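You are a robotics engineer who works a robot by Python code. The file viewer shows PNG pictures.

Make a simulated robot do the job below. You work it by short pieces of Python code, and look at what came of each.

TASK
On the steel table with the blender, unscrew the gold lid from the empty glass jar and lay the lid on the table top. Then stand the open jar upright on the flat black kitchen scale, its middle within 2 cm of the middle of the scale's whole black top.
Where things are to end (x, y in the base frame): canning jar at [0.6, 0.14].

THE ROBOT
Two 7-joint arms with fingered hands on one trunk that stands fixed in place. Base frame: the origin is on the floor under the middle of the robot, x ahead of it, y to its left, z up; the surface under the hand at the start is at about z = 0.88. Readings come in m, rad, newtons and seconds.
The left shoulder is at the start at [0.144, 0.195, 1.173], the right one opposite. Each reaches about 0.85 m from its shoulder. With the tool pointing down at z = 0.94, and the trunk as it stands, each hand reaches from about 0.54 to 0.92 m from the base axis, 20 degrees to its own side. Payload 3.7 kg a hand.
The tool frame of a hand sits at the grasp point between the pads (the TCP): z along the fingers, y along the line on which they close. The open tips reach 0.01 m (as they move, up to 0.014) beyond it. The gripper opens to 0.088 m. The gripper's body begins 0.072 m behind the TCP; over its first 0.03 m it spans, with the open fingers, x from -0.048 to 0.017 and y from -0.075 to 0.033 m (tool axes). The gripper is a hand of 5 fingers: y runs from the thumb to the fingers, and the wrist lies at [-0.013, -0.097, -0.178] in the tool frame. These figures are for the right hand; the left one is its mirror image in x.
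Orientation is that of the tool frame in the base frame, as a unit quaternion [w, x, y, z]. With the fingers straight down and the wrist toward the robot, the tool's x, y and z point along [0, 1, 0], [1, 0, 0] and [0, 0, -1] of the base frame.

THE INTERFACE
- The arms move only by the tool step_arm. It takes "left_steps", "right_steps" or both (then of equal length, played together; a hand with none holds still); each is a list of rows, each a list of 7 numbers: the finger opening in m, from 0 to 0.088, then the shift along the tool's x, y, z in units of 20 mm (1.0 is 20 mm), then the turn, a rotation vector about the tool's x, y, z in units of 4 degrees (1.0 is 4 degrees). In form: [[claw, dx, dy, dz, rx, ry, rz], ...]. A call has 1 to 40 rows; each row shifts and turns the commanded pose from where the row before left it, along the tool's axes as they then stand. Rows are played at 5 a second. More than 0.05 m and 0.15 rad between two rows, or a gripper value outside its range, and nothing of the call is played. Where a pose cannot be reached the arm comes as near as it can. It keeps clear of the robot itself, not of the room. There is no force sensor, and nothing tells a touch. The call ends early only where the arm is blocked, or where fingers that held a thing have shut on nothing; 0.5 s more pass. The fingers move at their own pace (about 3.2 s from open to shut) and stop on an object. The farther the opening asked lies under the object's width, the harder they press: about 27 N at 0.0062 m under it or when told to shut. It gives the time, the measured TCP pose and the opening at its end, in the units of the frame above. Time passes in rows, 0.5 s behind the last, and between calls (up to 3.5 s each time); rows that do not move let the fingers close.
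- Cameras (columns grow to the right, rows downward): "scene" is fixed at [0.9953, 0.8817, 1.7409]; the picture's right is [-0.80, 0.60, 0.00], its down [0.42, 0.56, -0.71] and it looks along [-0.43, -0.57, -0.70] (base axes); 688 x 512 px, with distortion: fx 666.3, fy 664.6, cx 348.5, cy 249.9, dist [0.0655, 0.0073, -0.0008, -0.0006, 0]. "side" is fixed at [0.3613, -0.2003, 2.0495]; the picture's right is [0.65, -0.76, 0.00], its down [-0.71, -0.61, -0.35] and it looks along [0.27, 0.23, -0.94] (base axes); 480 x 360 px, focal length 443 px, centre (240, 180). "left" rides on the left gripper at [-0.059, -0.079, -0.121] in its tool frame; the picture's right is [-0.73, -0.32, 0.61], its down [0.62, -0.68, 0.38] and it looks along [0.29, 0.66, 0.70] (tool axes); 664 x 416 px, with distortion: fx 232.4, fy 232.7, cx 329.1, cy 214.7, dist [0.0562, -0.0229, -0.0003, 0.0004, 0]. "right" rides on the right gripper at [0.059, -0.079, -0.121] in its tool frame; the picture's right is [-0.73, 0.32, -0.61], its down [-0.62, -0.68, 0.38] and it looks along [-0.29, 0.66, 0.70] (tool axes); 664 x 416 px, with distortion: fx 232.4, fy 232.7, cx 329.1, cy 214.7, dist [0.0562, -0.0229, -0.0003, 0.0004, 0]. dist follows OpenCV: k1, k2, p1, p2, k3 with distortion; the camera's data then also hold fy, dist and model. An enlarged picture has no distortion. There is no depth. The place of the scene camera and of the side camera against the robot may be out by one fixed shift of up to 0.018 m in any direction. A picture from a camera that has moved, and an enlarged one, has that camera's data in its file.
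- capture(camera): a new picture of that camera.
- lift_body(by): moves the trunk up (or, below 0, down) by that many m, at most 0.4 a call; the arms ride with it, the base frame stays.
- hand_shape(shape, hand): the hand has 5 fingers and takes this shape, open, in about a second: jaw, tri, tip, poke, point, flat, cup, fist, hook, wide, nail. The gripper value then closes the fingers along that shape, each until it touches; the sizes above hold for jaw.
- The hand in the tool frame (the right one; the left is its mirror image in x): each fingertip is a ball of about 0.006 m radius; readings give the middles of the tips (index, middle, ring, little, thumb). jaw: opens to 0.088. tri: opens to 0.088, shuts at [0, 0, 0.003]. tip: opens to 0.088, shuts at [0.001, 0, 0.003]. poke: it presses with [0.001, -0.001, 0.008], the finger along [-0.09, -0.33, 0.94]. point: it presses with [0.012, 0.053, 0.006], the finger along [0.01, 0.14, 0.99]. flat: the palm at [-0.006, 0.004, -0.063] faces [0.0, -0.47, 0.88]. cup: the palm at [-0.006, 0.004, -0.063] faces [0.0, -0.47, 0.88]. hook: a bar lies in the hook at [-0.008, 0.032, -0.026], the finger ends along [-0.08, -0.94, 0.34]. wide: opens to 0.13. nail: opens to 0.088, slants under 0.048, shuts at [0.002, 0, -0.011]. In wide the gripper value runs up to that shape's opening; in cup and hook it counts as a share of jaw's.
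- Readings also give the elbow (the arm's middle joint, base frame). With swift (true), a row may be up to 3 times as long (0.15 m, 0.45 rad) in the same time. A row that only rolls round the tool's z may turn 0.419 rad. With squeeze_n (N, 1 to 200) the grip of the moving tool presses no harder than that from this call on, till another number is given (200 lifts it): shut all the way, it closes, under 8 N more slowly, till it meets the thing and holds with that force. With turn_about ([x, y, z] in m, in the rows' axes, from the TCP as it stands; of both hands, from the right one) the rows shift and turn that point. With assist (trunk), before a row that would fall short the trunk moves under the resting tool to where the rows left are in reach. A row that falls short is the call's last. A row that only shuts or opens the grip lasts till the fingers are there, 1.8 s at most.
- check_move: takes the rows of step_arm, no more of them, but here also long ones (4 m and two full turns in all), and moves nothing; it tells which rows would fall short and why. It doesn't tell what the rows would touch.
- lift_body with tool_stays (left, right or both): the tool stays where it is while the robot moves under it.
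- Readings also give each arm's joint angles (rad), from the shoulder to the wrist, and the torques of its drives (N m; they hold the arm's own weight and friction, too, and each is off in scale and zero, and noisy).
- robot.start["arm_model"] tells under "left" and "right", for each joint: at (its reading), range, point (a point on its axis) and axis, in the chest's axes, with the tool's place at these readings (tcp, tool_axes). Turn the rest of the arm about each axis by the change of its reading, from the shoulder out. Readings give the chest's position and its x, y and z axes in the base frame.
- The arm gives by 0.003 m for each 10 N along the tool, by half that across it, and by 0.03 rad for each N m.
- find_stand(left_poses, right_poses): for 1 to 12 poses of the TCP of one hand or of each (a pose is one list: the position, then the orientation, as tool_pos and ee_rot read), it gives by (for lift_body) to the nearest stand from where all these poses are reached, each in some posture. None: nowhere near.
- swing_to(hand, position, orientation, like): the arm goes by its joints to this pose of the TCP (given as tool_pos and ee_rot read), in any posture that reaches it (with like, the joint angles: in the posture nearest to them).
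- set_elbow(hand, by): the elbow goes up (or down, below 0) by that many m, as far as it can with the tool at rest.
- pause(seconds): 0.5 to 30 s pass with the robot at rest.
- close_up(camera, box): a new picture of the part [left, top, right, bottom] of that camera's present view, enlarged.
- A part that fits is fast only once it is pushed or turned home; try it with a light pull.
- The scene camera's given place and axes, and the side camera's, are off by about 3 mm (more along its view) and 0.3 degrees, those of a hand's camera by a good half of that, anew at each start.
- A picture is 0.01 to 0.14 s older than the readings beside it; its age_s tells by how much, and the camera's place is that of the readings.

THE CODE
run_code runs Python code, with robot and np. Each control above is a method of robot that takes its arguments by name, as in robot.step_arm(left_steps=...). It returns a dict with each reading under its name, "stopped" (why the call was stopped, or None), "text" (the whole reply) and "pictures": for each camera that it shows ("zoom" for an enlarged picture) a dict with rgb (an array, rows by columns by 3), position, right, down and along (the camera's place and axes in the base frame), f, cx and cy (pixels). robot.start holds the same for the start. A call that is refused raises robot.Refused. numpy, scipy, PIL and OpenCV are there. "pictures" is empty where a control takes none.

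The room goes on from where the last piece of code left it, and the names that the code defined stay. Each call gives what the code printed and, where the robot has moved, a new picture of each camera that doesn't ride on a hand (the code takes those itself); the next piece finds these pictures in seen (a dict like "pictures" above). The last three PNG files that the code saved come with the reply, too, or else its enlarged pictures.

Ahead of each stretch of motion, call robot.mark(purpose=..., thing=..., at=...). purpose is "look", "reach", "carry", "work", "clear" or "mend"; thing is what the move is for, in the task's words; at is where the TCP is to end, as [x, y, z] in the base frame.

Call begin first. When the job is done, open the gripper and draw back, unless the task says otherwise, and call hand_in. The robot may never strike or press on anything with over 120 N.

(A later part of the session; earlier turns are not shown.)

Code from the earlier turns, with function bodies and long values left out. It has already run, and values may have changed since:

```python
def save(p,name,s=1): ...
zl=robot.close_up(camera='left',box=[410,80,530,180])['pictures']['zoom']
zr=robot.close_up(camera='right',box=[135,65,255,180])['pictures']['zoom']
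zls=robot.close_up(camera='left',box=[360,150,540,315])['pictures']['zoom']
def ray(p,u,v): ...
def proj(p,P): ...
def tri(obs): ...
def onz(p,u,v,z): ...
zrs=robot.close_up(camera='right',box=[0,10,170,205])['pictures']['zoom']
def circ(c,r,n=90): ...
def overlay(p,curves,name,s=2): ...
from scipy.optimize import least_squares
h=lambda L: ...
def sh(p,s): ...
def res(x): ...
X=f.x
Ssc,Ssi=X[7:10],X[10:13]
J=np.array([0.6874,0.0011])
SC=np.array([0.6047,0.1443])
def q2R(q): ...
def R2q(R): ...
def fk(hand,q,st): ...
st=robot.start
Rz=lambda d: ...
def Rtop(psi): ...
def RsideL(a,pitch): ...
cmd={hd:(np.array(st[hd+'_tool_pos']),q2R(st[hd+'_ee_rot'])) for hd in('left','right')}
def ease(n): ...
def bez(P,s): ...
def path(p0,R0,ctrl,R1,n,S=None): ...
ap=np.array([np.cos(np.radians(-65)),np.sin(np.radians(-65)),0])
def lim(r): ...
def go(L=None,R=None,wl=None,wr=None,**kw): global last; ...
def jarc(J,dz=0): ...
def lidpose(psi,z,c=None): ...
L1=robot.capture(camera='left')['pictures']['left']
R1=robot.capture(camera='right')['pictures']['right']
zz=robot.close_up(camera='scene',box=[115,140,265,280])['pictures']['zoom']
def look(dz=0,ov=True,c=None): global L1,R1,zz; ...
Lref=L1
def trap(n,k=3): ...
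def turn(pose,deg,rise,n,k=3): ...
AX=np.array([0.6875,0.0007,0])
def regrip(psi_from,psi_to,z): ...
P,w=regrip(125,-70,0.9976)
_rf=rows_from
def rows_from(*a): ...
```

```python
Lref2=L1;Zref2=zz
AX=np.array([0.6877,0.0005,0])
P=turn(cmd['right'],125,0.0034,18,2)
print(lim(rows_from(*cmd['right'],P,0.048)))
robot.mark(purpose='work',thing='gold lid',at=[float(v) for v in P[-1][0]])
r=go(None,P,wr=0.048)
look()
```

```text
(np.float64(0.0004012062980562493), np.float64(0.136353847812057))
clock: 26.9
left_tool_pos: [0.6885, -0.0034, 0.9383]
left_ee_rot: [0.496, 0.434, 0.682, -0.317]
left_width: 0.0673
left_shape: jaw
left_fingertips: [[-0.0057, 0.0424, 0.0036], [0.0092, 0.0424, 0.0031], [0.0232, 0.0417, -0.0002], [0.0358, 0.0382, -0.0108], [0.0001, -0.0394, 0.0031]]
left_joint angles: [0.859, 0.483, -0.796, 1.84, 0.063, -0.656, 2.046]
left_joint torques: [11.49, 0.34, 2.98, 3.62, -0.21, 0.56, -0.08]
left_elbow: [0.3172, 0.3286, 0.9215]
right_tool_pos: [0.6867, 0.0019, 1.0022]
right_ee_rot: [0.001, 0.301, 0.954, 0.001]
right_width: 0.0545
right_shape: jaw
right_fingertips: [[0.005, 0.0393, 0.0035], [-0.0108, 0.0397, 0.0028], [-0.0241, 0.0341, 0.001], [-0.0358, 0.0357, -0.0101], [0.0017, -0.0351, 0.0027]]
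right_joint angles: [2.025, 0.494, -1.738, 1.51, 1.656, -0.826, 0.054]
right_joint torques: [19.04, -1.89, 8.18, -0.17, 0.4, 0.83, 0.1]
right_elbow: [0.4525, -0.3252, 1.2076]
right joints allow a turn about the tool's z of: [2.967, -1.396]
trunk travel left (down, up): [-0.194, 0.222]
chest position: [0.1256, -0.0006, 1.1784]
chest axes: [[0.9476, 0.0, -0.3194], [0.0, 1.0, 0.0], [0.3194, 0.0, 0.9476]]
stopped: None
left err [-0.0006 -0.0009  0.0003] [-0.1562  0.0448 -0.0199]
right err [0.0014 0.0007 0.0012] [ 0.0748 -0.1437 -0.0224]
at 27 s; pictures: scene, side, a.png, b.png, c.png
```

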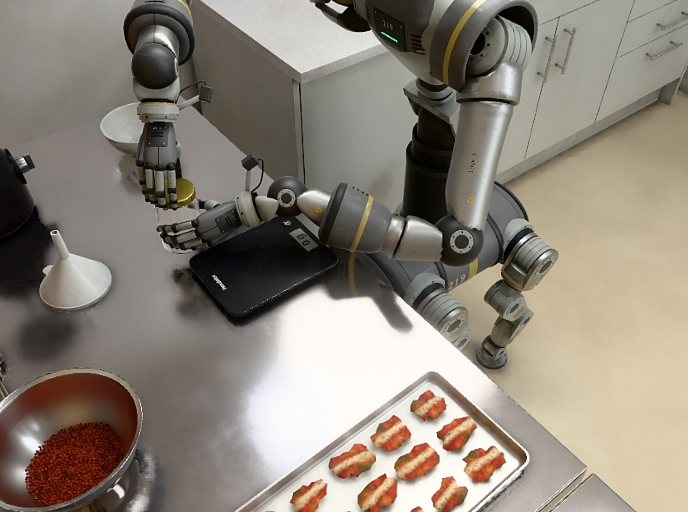

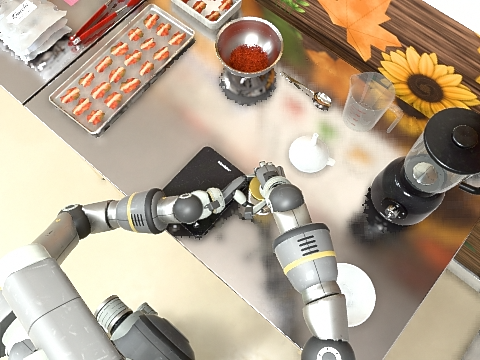

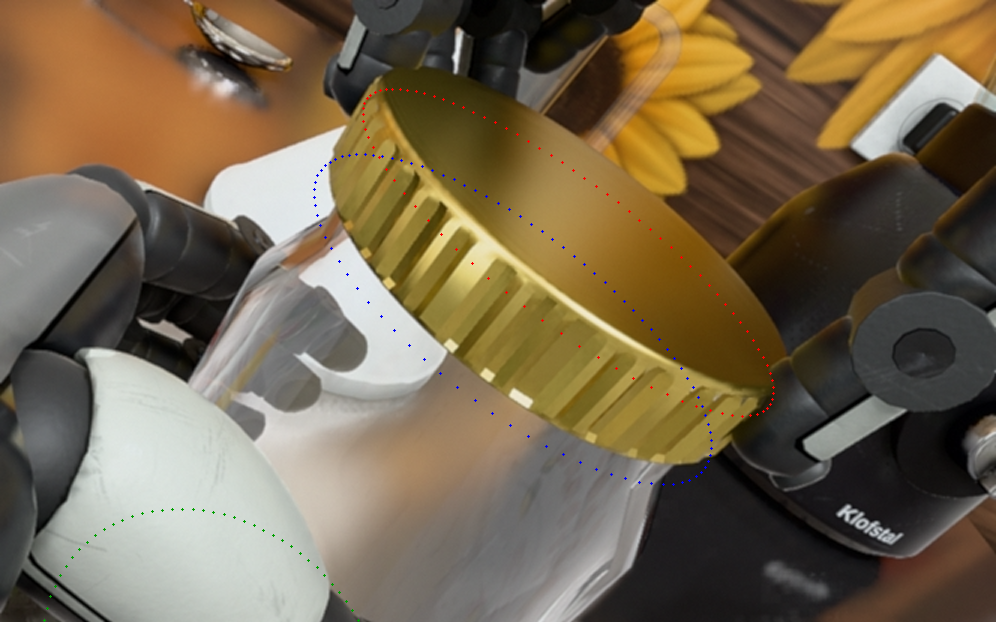

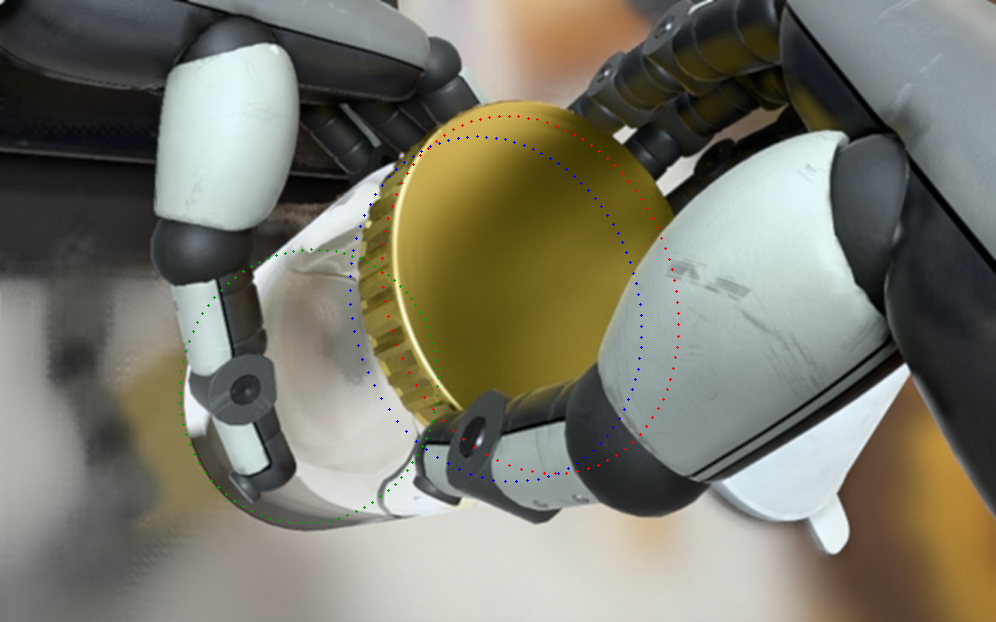

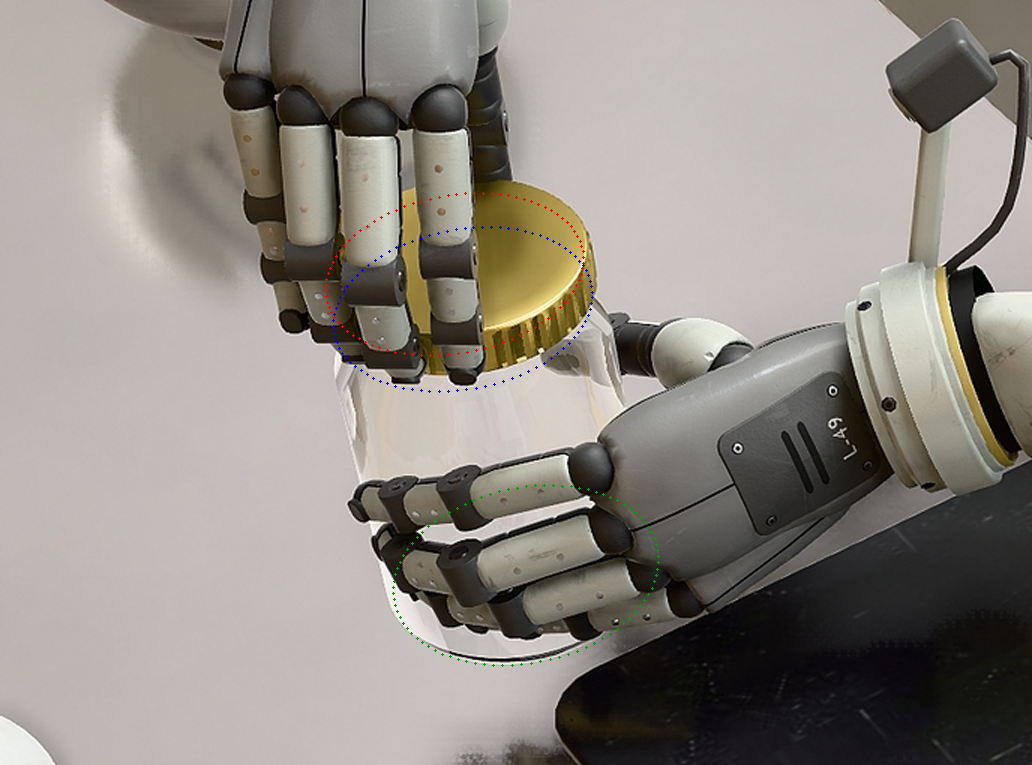

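```python
def fitlid(p,bot,top,s=1.5):
    def rs(x):
        return [np.linalg.norm(onz(p,u/s,v/s,0.987+x[2])[:2]-x[:2])-0.0346 for u,v in bot]+[np.linalg.norm(onz(p,u/s,v/s,0.9993+x[2])[:2]-x[:2])-0.0341 for u,v in top]
    f=least_squares(rs,[*J,0],x_scale=0.001);return f.x,np.abs(f.fun).max()
print(fitlid(Lref,[(330,240),(395,332),(497,418),(572,462),(650,488),(700,480)],[(500,128),(600,190),(700,278),(765,370)]))
print(fitlid(Lref,[(340,232),(397,315),(497,408),(577,455),(660,481),(708,473)],[(500,120),(600,178),(700,262),(772,358)]))
print(fitlid(Lref,[(332,195),(390,288),(487,378),(590,442),(660,464),(705,458)],[(430,69),(520,103),(600,152),(700,236),(775,335)]))
```

```text
(array([0.6878, 0.0019, 0.0002]), np.float64(0.000913261311698367))
(array([0.6873, 0.0014, 0.0018]), np.float64(0.0014481019424781097))
(array([0.6848, 0.0045, 0.0058]), np.float64(0.0031393886568893553))
at 27 s; pictures: none, as the robot has not moved
```

```python
p0,R0=cmd['right']
P=[(p0+[0,0,z],R0) for z in (0.002,0.005,0.009)]
robot.mark(purpose='work',thing='gold lid',at=[float(v) for v in P[-1][0]])
r=go(None,P)
look()
```

```text
clock: 28.0
left_tool_pos: [0.6886, -0.0044, 0.9378]
left_ee_rot: [0.494, 0.434, 0.683, -0.317]
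left_width: 0.0673
left_shape: jaw
left_fingertips: [[-0.0057, 0.0424, 0.0036], [0.0092, 0.0424, 0.0031], [0.0232, 0.0417, -0.0002], [0.0358, 0.0382, -0.0108], [0.0001, -0.0394, 0.0031]]
left_joint angles: [0.859, 0.482, -0.799, 1.836, 0.063, -0.656, 2.044]
left_joint torques: [13.11, 1.39, 3.6, 3.1, -0.32, 0.47, -0.02]
left_elbow: [0.3172, 0.3303, 0.9209]
right_tool_pos: [0.6843, 0.0016, 1.0123]
right_ee_rot: [0.0, 0.302, 0.953, 0.0]
right_width: 0.0523
right_shape: jaw
right_fingertips: [[0.0053, 0.0413, 0.0034], [-0.01, 0.0389, 0.0036], [-0.0231, 0.0329, 0.0013], [-0.0358, 0.0357, -0.0101], [0.0011, -0.0341, 0.0031]]
right_joint angles: [2.051, 0.494, -1.751, 1.51, 1.681, -0.827, 0.054]
right_joint torques: [19.71, 0.29, 7.77, -0.82, -0.06, 0.48, 0.05]
right_elbow: [0.4517, -0.327, 1.2124]
right joints allow a turn about the tool's z of: [2.967, -1.396]
trunk travel left (down, up): [-0.194, 0.222]
chest position: [0.1254, -0.0007, 1.1787]
chest axes: [[0.9479, 0.0, -0.3185], [0.0, 1.0, 0.0001], [0.3185, -0.0001, 0.9479]]
stopped: None
left err [-0.0005 -0.0019 -0.0002] [-0.0204  0.258  -0.0425]
right err [-0.001   0.0004  0.0023] [ 0.      0.     -0.1662]
at 28 s; pictures: scene, side, a.png, b.png, c.png
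```

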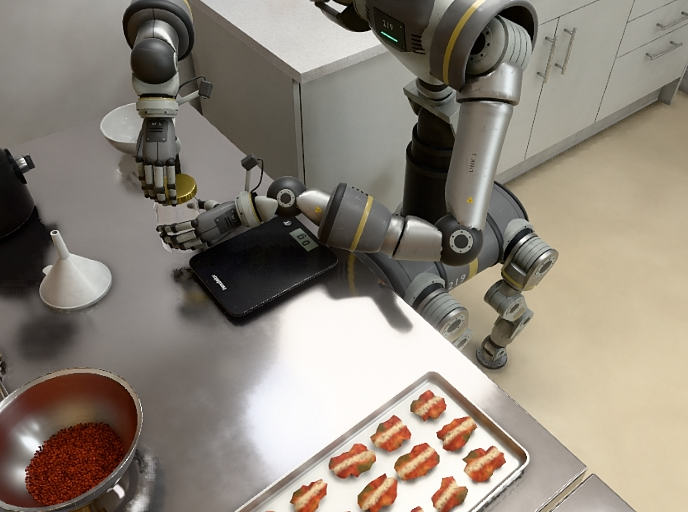

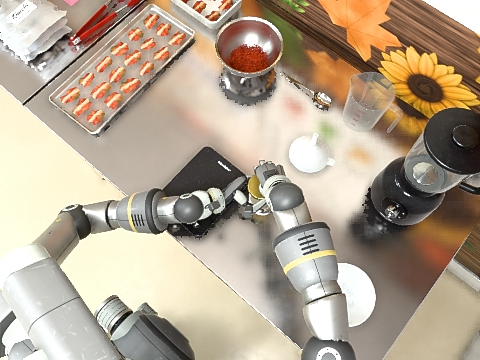

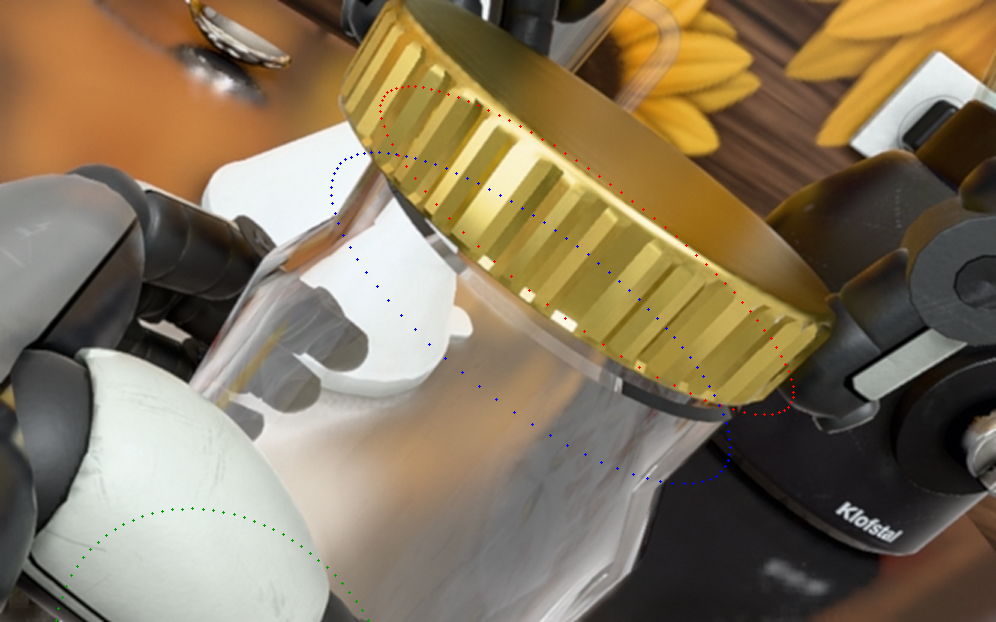

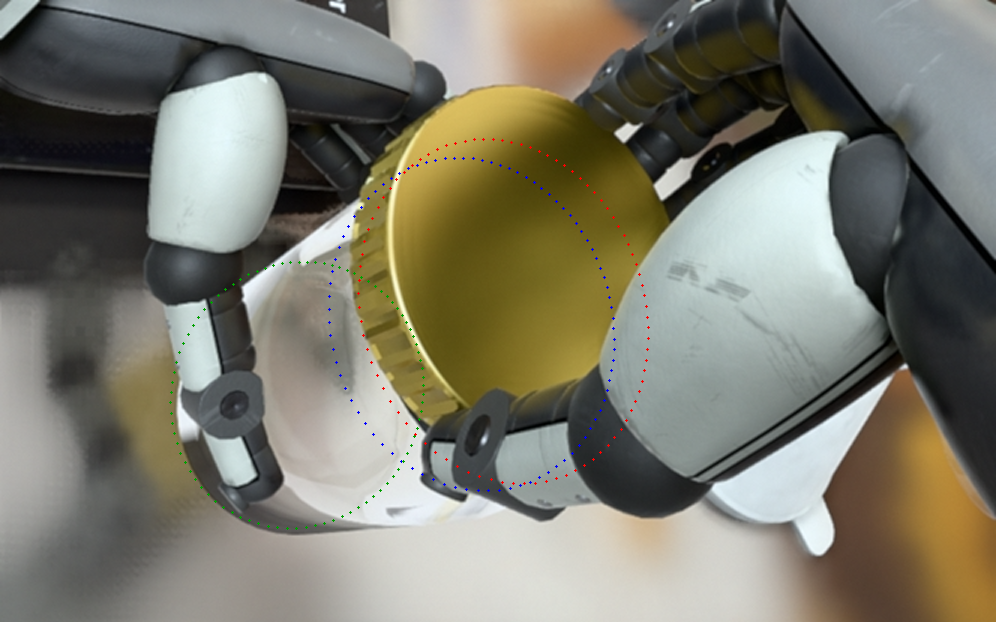

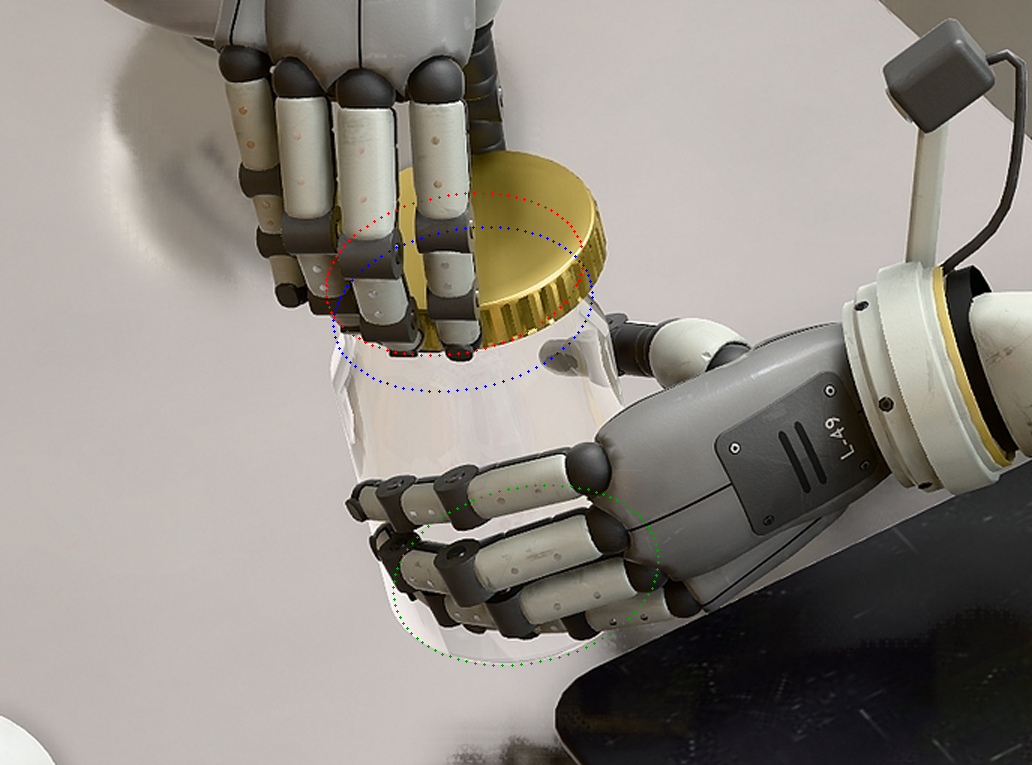

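```python
m=tri([(sh(zls,X[13:16]),424,77),(sh(zrs,X[16:19]),678/1.5,556/1.5)]);print(m,(m[0][2]+0.993)/2)
# table corner / funnel rim
def fitc(obs,x0):
    f=least_squares(lambda x:[np.linalg.norm(onz(p,u,v,x[2])[:2]-x[:2])-x[3] for p,L in obs for u,v in L],x0);return f.x,np.abs(f.fun).max()
R1a=None
zf=robot.close_up(camera='scene',box=[25,220,130,320])['pictures']['zoom']
zf2=robot.close_up(camera='side',box=[275,120,345,185])['pictures']['zoom']
LID=np.array([0.675,-0.135,0.905])
p0,R0=cmd['right']
P=path(p0,R0,[p0+[0,0,0.05],[*LID[:2],1.10],[*LID[:2],0.98],LID],R0,16)
print(np.array([p for p,_ in P]));print(robot.check_move(right_steps=rows_from(*cmd['right'],P,0.048))['text'])
```

```text
(array([0.6824, 0.0002, 0.7807]), [0.0018, 0.0018]) 0.8868577422281225
[[ 0.6853  0.0011  1.0122]
 [ 0.6852 -0.0002  1.0184]
 [ 0.6849 -0.0049  1.0275]
 [ 0.6841 -0.0148  1.0377]
 [ 0.6829 -0.0303  1.0467]
 [ 0.6814 -0.0502  1.0518]
 [ 0.6798 -0.0718  1.0508]
 [ 0.6782 -0.0924  1.0422]
 [ 0.6769 -0.1095  1.0262]
 [ 0.676  -0.1218  1.0045]
 [ 0.6754 -0.1294  0.9799]
 [ 0.6751 -0.1332  0.9556]
 [ 0.675  -0.1346  0.9344]
 [ 0.675  -0.135   0.9183]
 [ 0.675  -0.135   0.9084]
 [ 0.675  -0.135   0.905 ]]
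every row is in reach
right fingertips at the last pose, as now bent (base frame): [[0.695, -0.098, 0.903], [0.706, -0.108, 0.903], [0.713, -0.121, 0.905], [0.725, -0.127, 0.916], [0.655, -0.162, 0.903]]
at 28 s; pictures: scene, side, 061_zoom.png, 062_zoom.png
```

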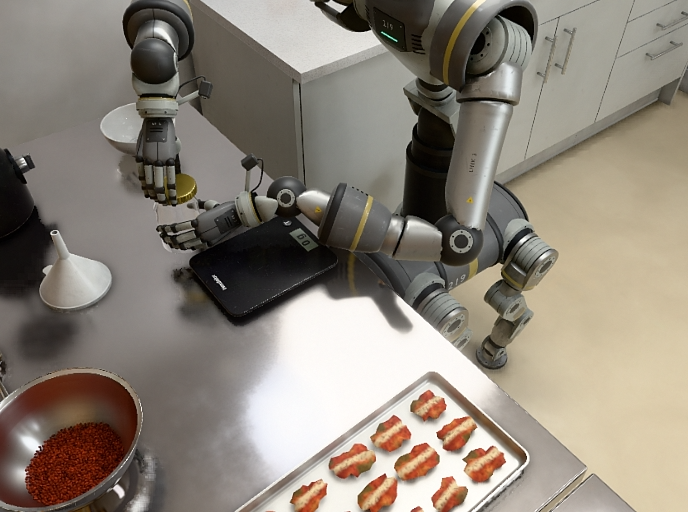

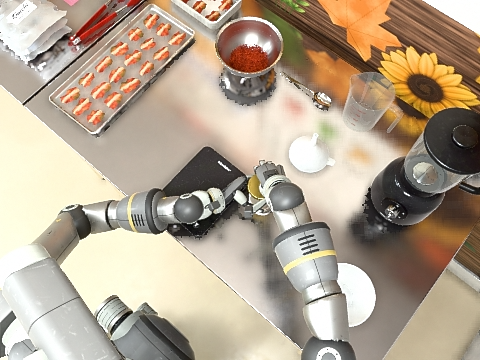

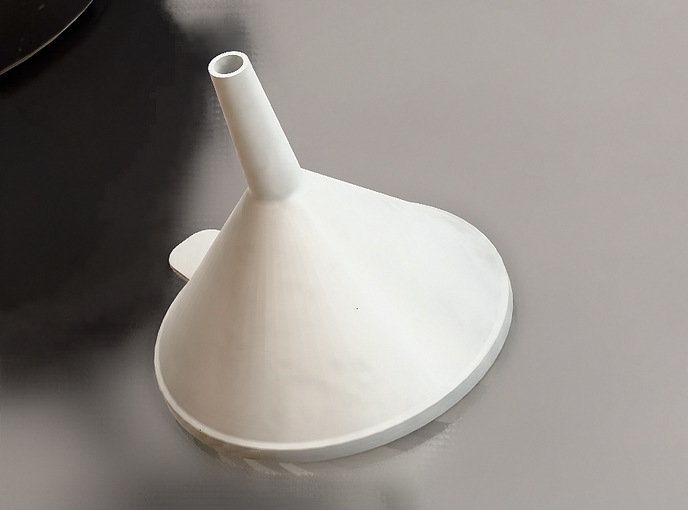

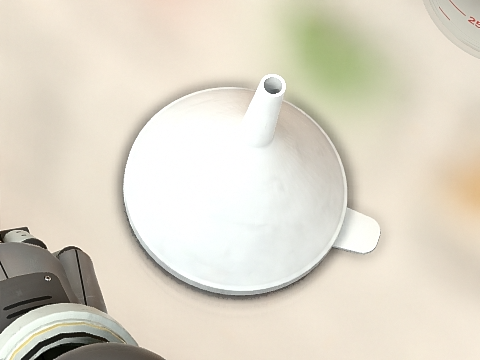

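```python
obs=[(sh(zf,Ssc),[(165,403),(200,440),(250,458),(300,462),(360,452),(430,423),(485,372),(511,320)]),
(sh(zf2,Ssi),[(130,225),(160,266),(200,288),(240,294),(280,287),(315,266)]),
(sh(zl,X[13:16]),h([(80,345),(120,383),(180,393),(260,377),(340,338),(400,290)])),
(sh(zr,X[16:19]),h([(950,352),(1020,422),(1100,466),(1190,479),(1250,464)]))]
print(fitc(obs,[.88,0,.88,.06]))
print(tri([(sh(zf,Ssc),227,65),(sh(zf2,Ssi),273,85)]))
```

```text
(array([ 0.883 , -0.0103,  0.8828,  0.0569]), np.float64(0.0019426173707161112))
(array([ 0.8832, -0.0101,  1.0068]), [0.0004, 0.0004])
at 28 s; pictures: none, as the robot has not moved
```

```python
LID=np.array([0.675,-0.135,0.8922])
P=path(p0,R0,[p0+[0,0,0.05],[*LID[:2],1.10],[*LID[:2],0.96],LID],R0,19)
robot.mark(purpose='carry',thing='gold lid',at=[float(v) for v in LID])
r=go(None,P)
R1=robot.close_up(camera='right',box=[190,180,420,360])['pictures']['zoom']
u,v=proj(sh(st['pictures']['scene'],Ssc),LID)[0]
zz=robot.close_up(camera='scene',box=[int(u-55),int(v-45),int(u+55),int(v+45)])['pictures']['zoom']
Lc=robot.capture(camera='left')['pictures']['left'];u,v=proj(Lc,LID)[0];print(u,v)
L1=robot.close_up(camera='left',box=[int(u-70),int(v-45),int(u+70),min(416,int(v+45))])['pictures']['zoom']
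```

```text
clock: 32.3
left_tool_pos: [0.6889, -0.0042, 0.938]
left_ee_rot: [0.496, 0.435, 0.681, -0.317]
left_width: 0.0686
left_shape: jaw
left_fingertips: [[-0.0057, 0.0424, 0.0036], [0.0092, 0.0424, 0.0031], [0.0232, 0.0417, -0.0002], [0.037, 0.0378, -0.0117], [0.0001, -0.0394, 0.0031]]
left_joint angles: [0.859, 0.482, -0.798, 1.836, 0.061, -0.654, 2.044]
left_joint torques: [12.31, 0.91, 3.72, 3.29, -0.34, 0.4, 0.05]
left_elbow: [0.3172, 0.3303, 0.9209]
right_tool_pos: [0.6748, -0.1344, 0.8918]
right_ee_rot: [0.0, 0.302, 0.953, 0.0]
right_width: 0.0533
right_shape: jaw
right_fingertips: [[0.0053, 0.0413, 0.0034], [-0.01, 0.0389, 0.0036], [-0.0234, 0.0331, 0.0007], [-0.0358, 0.0357, -0.0101], [-0.0003, -0.0341, 0.0035]]
right_joint angles: [1.82, 0.791, -1.768, 1.566, 1.681, -0.688, -0.264]
right_joint torques: [18.27, 0.08, 7.38, 0.11, 0.09, 0.45, 0.08]
right_elbow: [0.3984, -0.413, 1.1487]
right joints allow a turn about the tool's z of: [3.316, -2.443]
trunk travel left (down, up): [-0.194, 0.222]
chest position: [0.1255, -0.0006, 1.1787]
chest axes: [[0.9479, 0.0, -0.3185], [0.0, 1.0, 0.0], [0.3185, 0.0, 0.9479]]
stopped: None
left err [-0.0002 -0.0017  0.    ] [-0.1356 -0.0482 -0.1479]
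right err [-0.0002  0.0006 -0.0004] [ 0.      0.     -0.1662]
444.1837878676264 370.8451396935794
at 32 s; pictures: scene, side, 066_zoom.png, 067_zoom.png, 069_zoom.png
```

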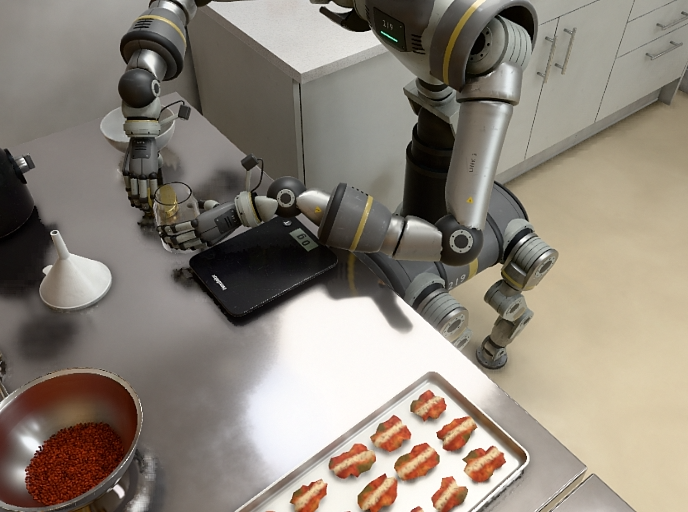

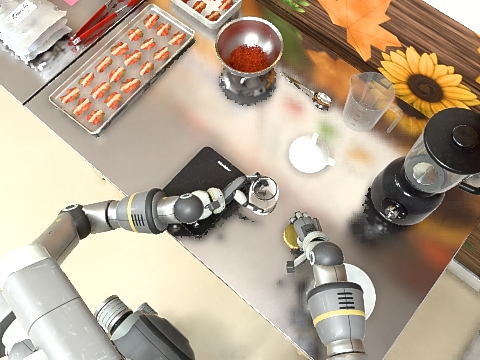

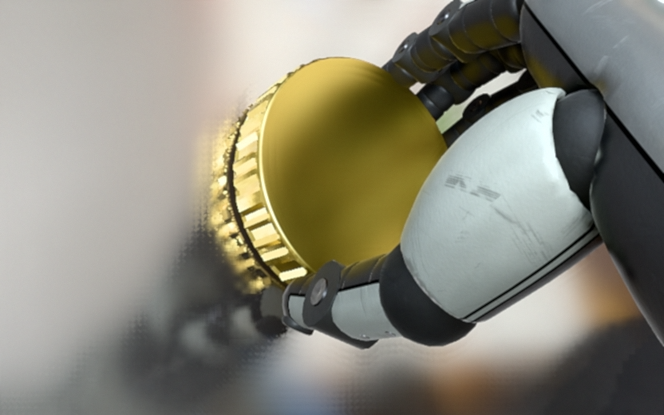

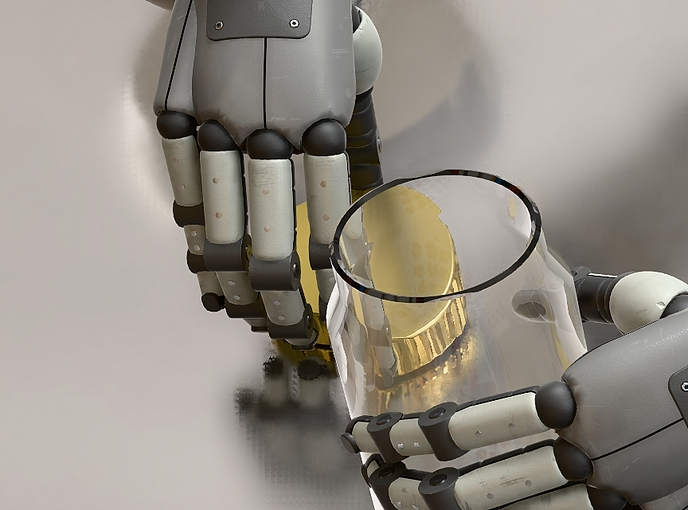

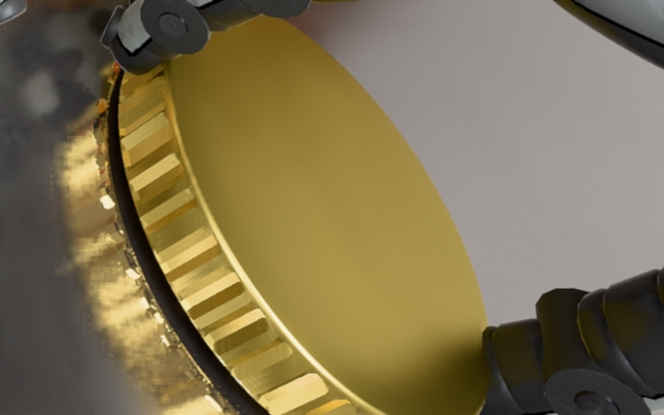

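```python
p0,R0=cmd['right'];p1=p0+[0,0,-0.0012]
robot.mark(purpose='carry',thing='gold lid',at=[float(v) for v in p1])
r=go(None,[(p1,R0)])
UP=np.array([0.62,-0.17,1.04])
P=[(p1,R0)]+path(p1,R0,[p1+[0,0,0.10],UP],R0,9)
robot.mark(purpose='clear',thing='gold lid',at=[float(v) for v in UP])
r=go(None,P,wr=0.086)
R1=robot.capture(camera='right')['pictures']['right']
rect=np.array([[SC[0]+a*0.1087,SC[1]+b*0.0845,0.9007] for t in np.linspace(-1,1,30) for a,b in ((t,1),(t,-1),(1,t),(-1,t))])
overlay(R1,[circ([*J,0.997],0.032),circ([*J,0.8872],0.0376),rect],'a.png')
pl,Rl=cmd['left']
PUT=np.array([SC[0]+0.0013,SC[1]-0.005,0.938+0.019+0.002])
PLc=path(pl,Rl,[pl+[0,0,0.06],pl+[0,0,0.07],PUT+[0,0,0.05],PUT+[0,0,0.035],PUT],Rl,18)
print(np.array([p for p,_ in PLc]));print(robot.check_move(left_steps=rows_from(pl,Rl,PLc,0.06))['text'])
```

```text
clock: 32.8
left_tool_pos: [0.6889, -0.0042, 0.9379]
left_ee_rot: [0.496, 0.435, 0.681, -0.317]
left_width: 0.0686
left_shape: jaw
left_fingertips: [[-0.0057, 0.0424, 0.0036], [0.0092, 0.0424, 0.0031], [0.0232, 0.0417, -0.0002], [0.037, 0.0378, -0.0117], [0.0001, -0.0394, 0.0031]]
left_joint angles: [0.859, 0.482, -0.798, 1.836, 0.061, -0.653, 2.044]
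left_joint torques: [12.52, 0.96, 3.69, 3.38, -0.28, 0.34, 0.09]
left_elbow: [0.3172, 0.3303, 0.9209]
right_tool_pos: [0.6754, -0.1358, 0.8908]
right_ee_rot: [0.0, 0.302, 0.953, 0.0]
right_width: 0.0533
right_shape: jaw
right_fingertips: [[0.0053, 0.0413, 0.0034], [-0.01, 0.0389, 0.0036], [-0.0234, 0.0331, 0.0007], [-0.0358, 0.0357, -0.0101], [-0.0003, -0.0341, 0.0035]]
right_joint angles: [1.819, 0.791, -1.768, 1.566, 1.679, -0.686, -0.264]
right_joint torques: [17.46, 0.16, 7.76, -0.4, 0.07, 0.53, 0.01]
right_elbow: [0.3991, -0.4115, 1.1444]
right joints allow a turn about the tool's z of: [3.316, -2.443]
trunk travel left (down, up): [-0.194, 0.222]
chest position: [0.1255, -0.0006, 1.1787]
chest axes: [[0.9479, 0.0, -0.3185], [0.0, 1.0, 0.0], [0.3185, 0.0, 0.9479]]
stopped: None
left err [-0.0002 -0.0017 -0.0001] [-0.1356 -0.0482 -0.1479]
right err [ 0.0004 -0.0008 -0.0002] [ 0.      0.     -0.1662]
clock: 36.2
left_tool_pos: [0.6888, -0.0042, 0.9379]
left_ee_rot: [0.496, 0.435, 0.681, -0.317]
left_width: 0.0686
left_shape: jaw
left_fingertips: [[-0.0057, 0.0424, 0.0036], [0.0092, 0.0424, 0.0031], [0.0232, 0.0417, -0.0002], [0.037, 0.0378, -0.0117], [0.0001, -0.0394, 0.0031]]
left_joint angles: [0.859, 0.48, -0.798, 1.834, 0.061, -0.653, 2.044]
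left_joint torques: [12.4, 1.14, 3.56, 3.45, -0.31, 0.45, 0.07]
left_elbow: [0.3172, 0.3303, 0.9209]
right_tool_pos: [0.6201, -0.1697, 1.0411]
right_ee_rot: [0.001, 0.302, 0.953, 0.0]
right_width: 0.0861
right_shape: jaw
right_fingertips: [[0.0054, 0.0488, 0.0018], [-0.0091, 0.0492, 0.0028], [-0.0231, 0.0492, -0.0001], [-0.0356, 0.0459, -0.0145], [0.0, -0.05, 0.0013]]
right_joint angles: [2.101, 1.011, -1.7, 1.838, 1.789, -0.944, -0.169]
right_joint torques: [15.05, -1.75, 7.77, -0.97, 0.17, 0.39, 0.04]
right_elbow: [0.3428, -0.4615, 1.2102]
right joints allow a turn about the tool's z of: [3.316, -2.793]
trunk travel left (down, up): [-0.194, 0.222]
chest position: [0.1252, -0.0006, 1.1789]
chest axes: [[0.9481, 0.0, -0.318], [0.0, 1.0, 0.0], [0.318, 0.0, 0.9481]]
stopped: None
left err [-0.0003 -0.0017 -0.0001] [-0.1356 -0.0482 -0.1479]
right err [0.0001 0.0003 0.0011] [-0.0345 -0.1093 -0.1662]
[[ 0.6891 -0.0025  0.9406]
 [ 0.6891 -0.0025  0.9477]
 [ 0.6888 -0.002   0.9576]
 [ 0.6877 -0.0002  0.9687]
 [ 0.685   0.0045  0.9793]
 [ 0.6797  0.0136  0.9883]
 [ 0.6713  0.0278  0.9951]
 [ 0.6602  0.0467  0.9993]
 [ 0.6475  0.0684  1.0008]
 [ 0.6349  0.0901  0.9999]
 [ 0.6238  0.109   0.9967]
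 [ 0.6154  0.1232  0.9916]
 [ 0.6101  0.1323  0.9852]
 [ 0.6074  0.137   0.978 ]
 [ 0.6063  0.1388  0.9709]
 [ 0.606   0.1392  0.9648]
 [ 0.606   0.1393  0.9605]
 [ 0.606   0.1393  0.959 ]]
every row is in reach
left fingertips at the last pose, as now bent (base frame): [[0.647, 0.153, 0.963], [0.645, 0.157, 0.95], [0.642, 0.163, 0.938], [0.632, 0.175, 0.929], [0.573, 0.12, 0.959]]
at 36 s; pictures: scene, side, a.png
```

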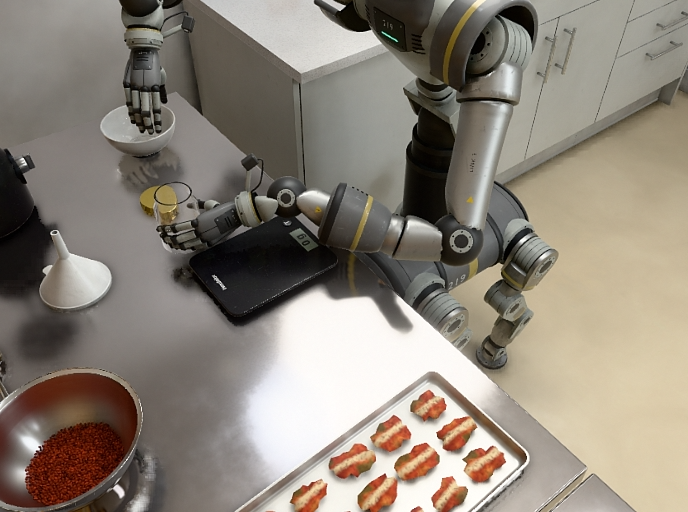

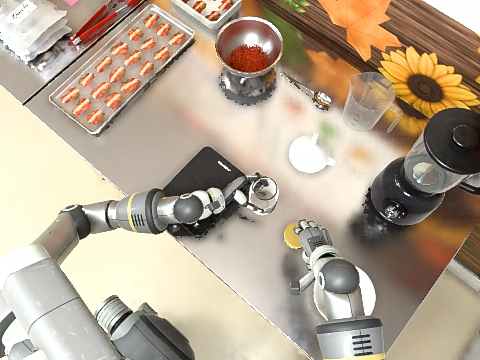

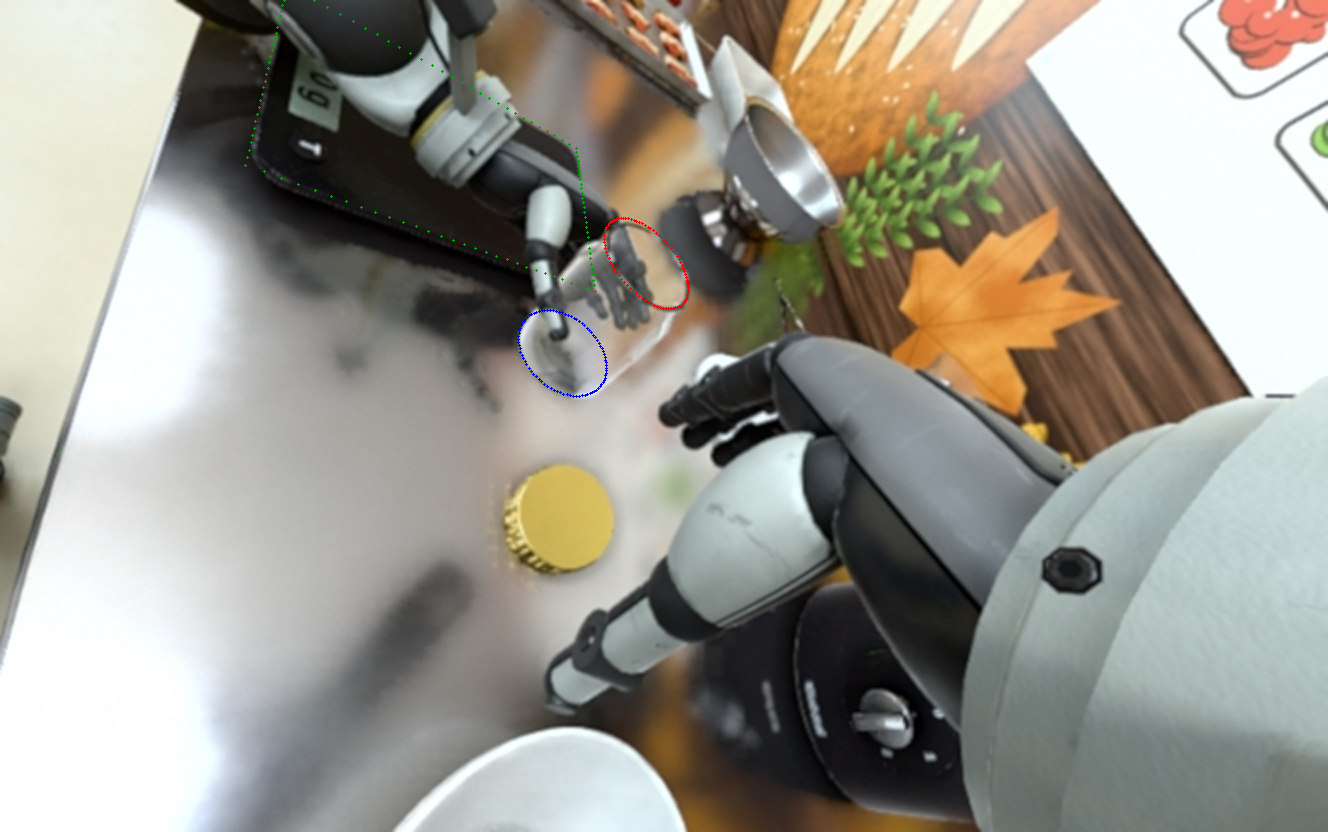

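```python
PUT=np.array([SC[0]+0.001,SC[1]-0.005,0.9578])
PLc=path(pl,Rl,[pl+[0,0,0.06],pl+[0,0,0.07],PUT+[0,0,0.05],PUT+[0,0,0.035],PUT],Rl,18)
robot.mark(purpose='carry',thing='open glass jar',at=[float(v) for v in PUT])
r=go(PLc,None)
def lookjar():
    global R1,zz,zs_
    cs=[circ([*SC,0.997+0.019],0.032),circ([*SC,0.8872+0.019],0.0376),rect]
    Rc=robot.capture(camera='right')['pictures']['right'];u,v=proj(Rc,[*SC,0.94])[0]
    R1=robot.close_up(camera='right',box=[int(u-110),max(0,int(v-65)),int(u+90),int(v+70)])['pictures']['zoom'];overlay(R1,cs,'a.png',1.5)
    zz=robot.close_up(camera='scene',box=[170,180,360,335])['pictures']['zoom'];overlay(sh(zz,Ssc),cs,'b.png',1.5)
    zs_=robot.close_up(camera='side',box=[140,135,270,245])['pictures']['zoom'];overlay(sh(zs_,Ssi),cs,'c.png',1.5)
lookjar()
```

```text
clock: 40.1
left_tool_pos: [0.6052, 0.1381, 0.9574]
left_ee_rot: [0.495, 0.434, 0.682, -0.318]
left_width: 0.0696
left_shape: jaw
left_fingertips: [[-0.0057, 0.0424, 0.0036], [0.0099, 0.0419, 0.004], [0.0232, 0.0417, -0.0002], [0.037, 0.0378, -0.0117], [0.0001, -0.0394, 0.0031]]
left_joint angles: [0.553, 0.965, -0.564, 2.171, 0.199, -0.499, 2.14]
left_joint torques: [9.87, 6.27, 4.78, 3.29, -0.44, 0.61, 0.08]
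left_elbow: [0.2144, 0.4583, 0.9801]
right_tool_pos: [0.6209, -0.1701, 1.0404]
right_ee_rot: [0.0, 0.302, 0.953, 0.0]
right_width: 0.0861
right_shape: jaw
right_fingertips: [[0.0054, 0.0488, 0.0018], [-0.0091, 0.0492, 0.0028], [-0.0231, 0.0492, -0.0001], [-0.0356, 0.0459, -0.0145], [0.0, -0.05, 0.0013]]
right_joint angles: [2.098, 1.009, -1.702, 1.834, 1.789, -0.944, -0.171]
right_joint torques: [15.15, -1.76, 7.66, -0.78, 0.1, 0.5, 0.02]
right_elbow: [0.3428, -0.4615, 1.2102]
left joints allow a turn about the tool's z of: [6.283, -2.094]
trunk travel left (down, up): [-0.194, 0.222]
chest position: [0.1258, -0.0, 1.1793]
chest axes: [[0.9484, 0.0, -0.3171], [0.0, 1.0, 0.0], [0.3171, 0.0, 0.9484]]
stopped: None
left err [-0.0005 -0.0012 -0.0004] [-0.1846  0.1728 -0.1129]
right err [ 0.0009 -0.0001  0.0004] [ 0.      0.     -0.1662]
at 40 s; pictures: scene, side, a.png, b.png, c.png
```

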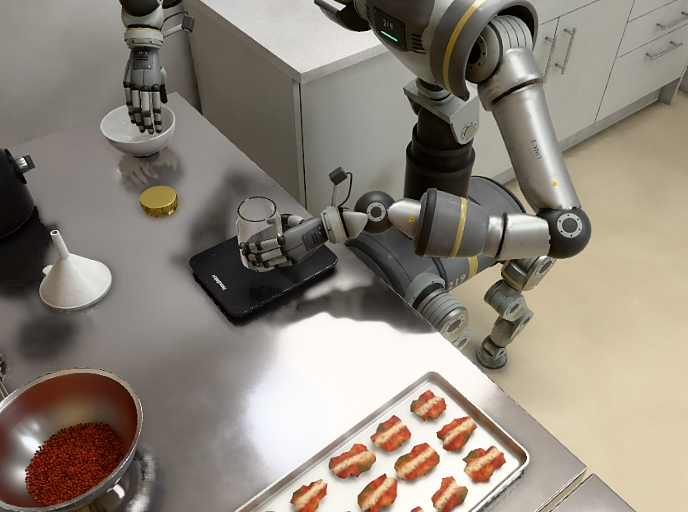

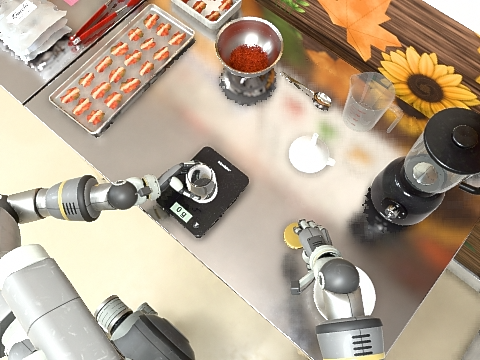

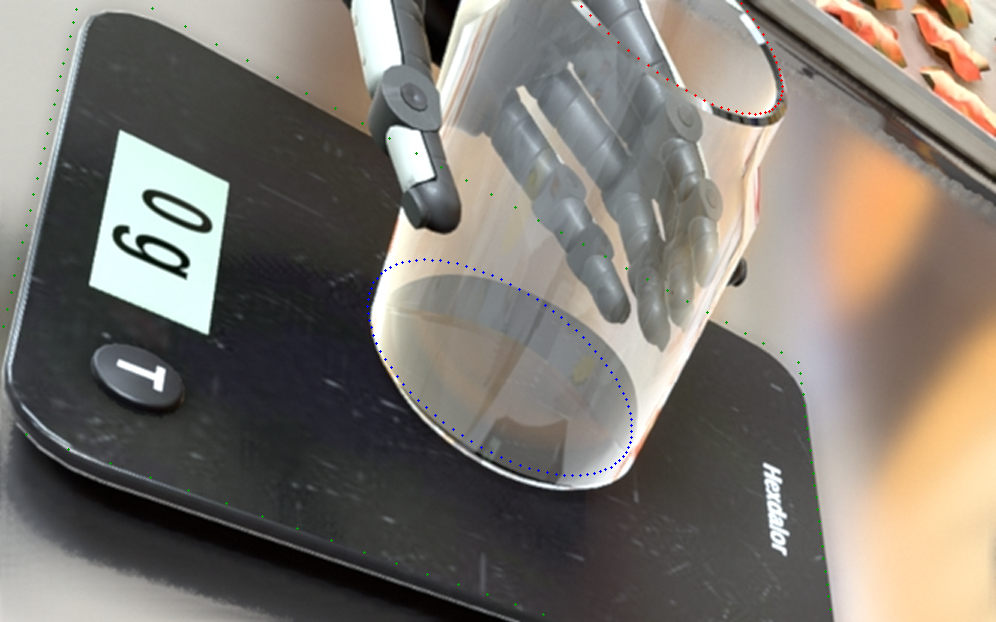

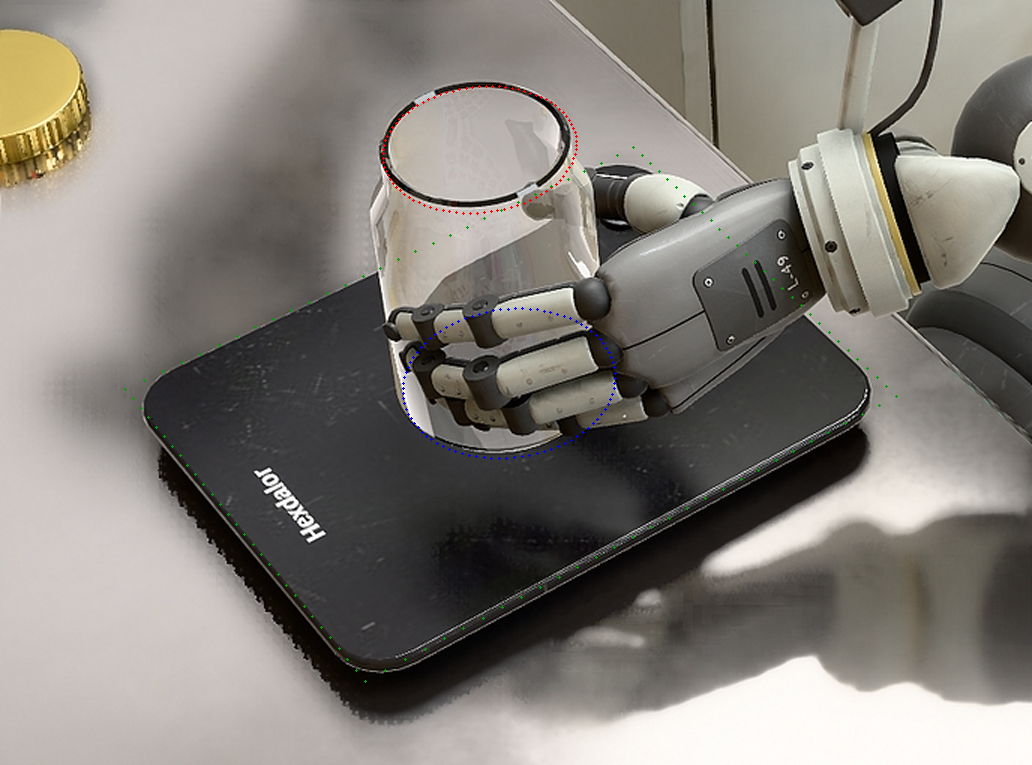

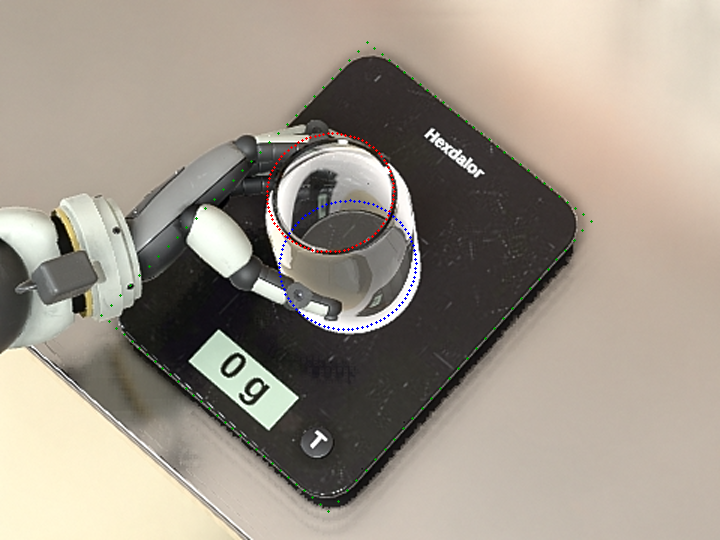

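```python
pl,Rl=cmd['left'];p1=pl+[0,0.0008,-0.0018]
robot.mark(purpose='carry',thing='open glass jar',at=[float(v) for v in p1])
r=go([((pl+p1)/2,Rl),(p1,Rl)],None)
R1=robot.close_up(camera='right',box=[110,5,330,150])['pictures']['zoom']
OUT=p1-0.12*ap+[0,0,0.09]
PO=[(p1,Rl)]+path(p1,Rl,[p1-0.06*ap+[0,0,0.008],p1-0.10*ap+[0,0,0.03],OUT],Rl,11)
print(robot.check_move(left_steps=rows_from(p1,Rl,PO,0.088))['text'])
```

```text
clock: 40.7
left_tool_pos: [0.6073, 0.1391, 0.9565]
left_ee_rot: [0.495, 0.434, 0.682, -0.318]
left_width: 0.0696
left_shape: jaw
left_fingertips: [[-0.0057, 0.0424, 0.0036], [0.0099, 0.0419, 0.004], [0.0232, 0.0417, -0.0002], [0.037, 0.0378, -0.0117], [0.0001, -0.0394, 0.0031]]
left_joint angles: [0.553, 0.965, -0.564, 2.166, 0.199, -0.494, 2.138]
left_joint torques: [8.85, 6.48, 4.9, 2.75, -0.35, 0.62, 0.06]
left_elbow: [0.2152, 0.4607, 0.9806]
right_tool_pos: [0.6208, -0.1701, 1.0404]
right_ee_rot: [0.0, 0.302, 0.953, 0.0]
right_width: 0.0861
right_shape: jaw
right_fingertips: [[0.0054, 0.0488, 0.0018], [-0.0091, 0.0492, 0.0028], [-0.0231, 0.0492, -0.0001], [-0.0356, 0.0459, -0.0145], [0.0, -0.05, 0.0013]]
right_joint angles: [2.098, 1.009, -1.702, 1.834, 1.789, -0.944, -0.171]
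right_joint torques: [15.06, -1.9, 7.64, -0.84, 0.08, 0.46, 0.07]
right_elbow: [0.3428, -0.4615, 1.2102]
left joints allow a turn about the tool's z of: [6.283, -2.094]
trunk travel left (down, up): [-0.194, 0.222]
chest position: [0.1257, 0.0001, 1.1793]
chest axes: [[0.9484, 0.0, -0.317], [0.0, 1.0, -0.0001], [0.317, 0.0001, 0.9484]]
stopped: None
left err [ 0.0016 -0.001   0.0005] [-0.1846  0.1728 -0.1129]
right err [ 0.0008 -0.0001  0.0004] [ 0.      0.     -0.1662]
every row is in reach
left fingertips at the last pose, as now bent (base frame): [[0.596, 0.262, 1.05], [0.594, 0.265, 1.036], [0.591, 0.272, 1.025], [0.581, 0.285, 1.016], [0.522, 0.229, 1.046]]
at 41 s; pictures: scene, side, 083_zoom.png
```

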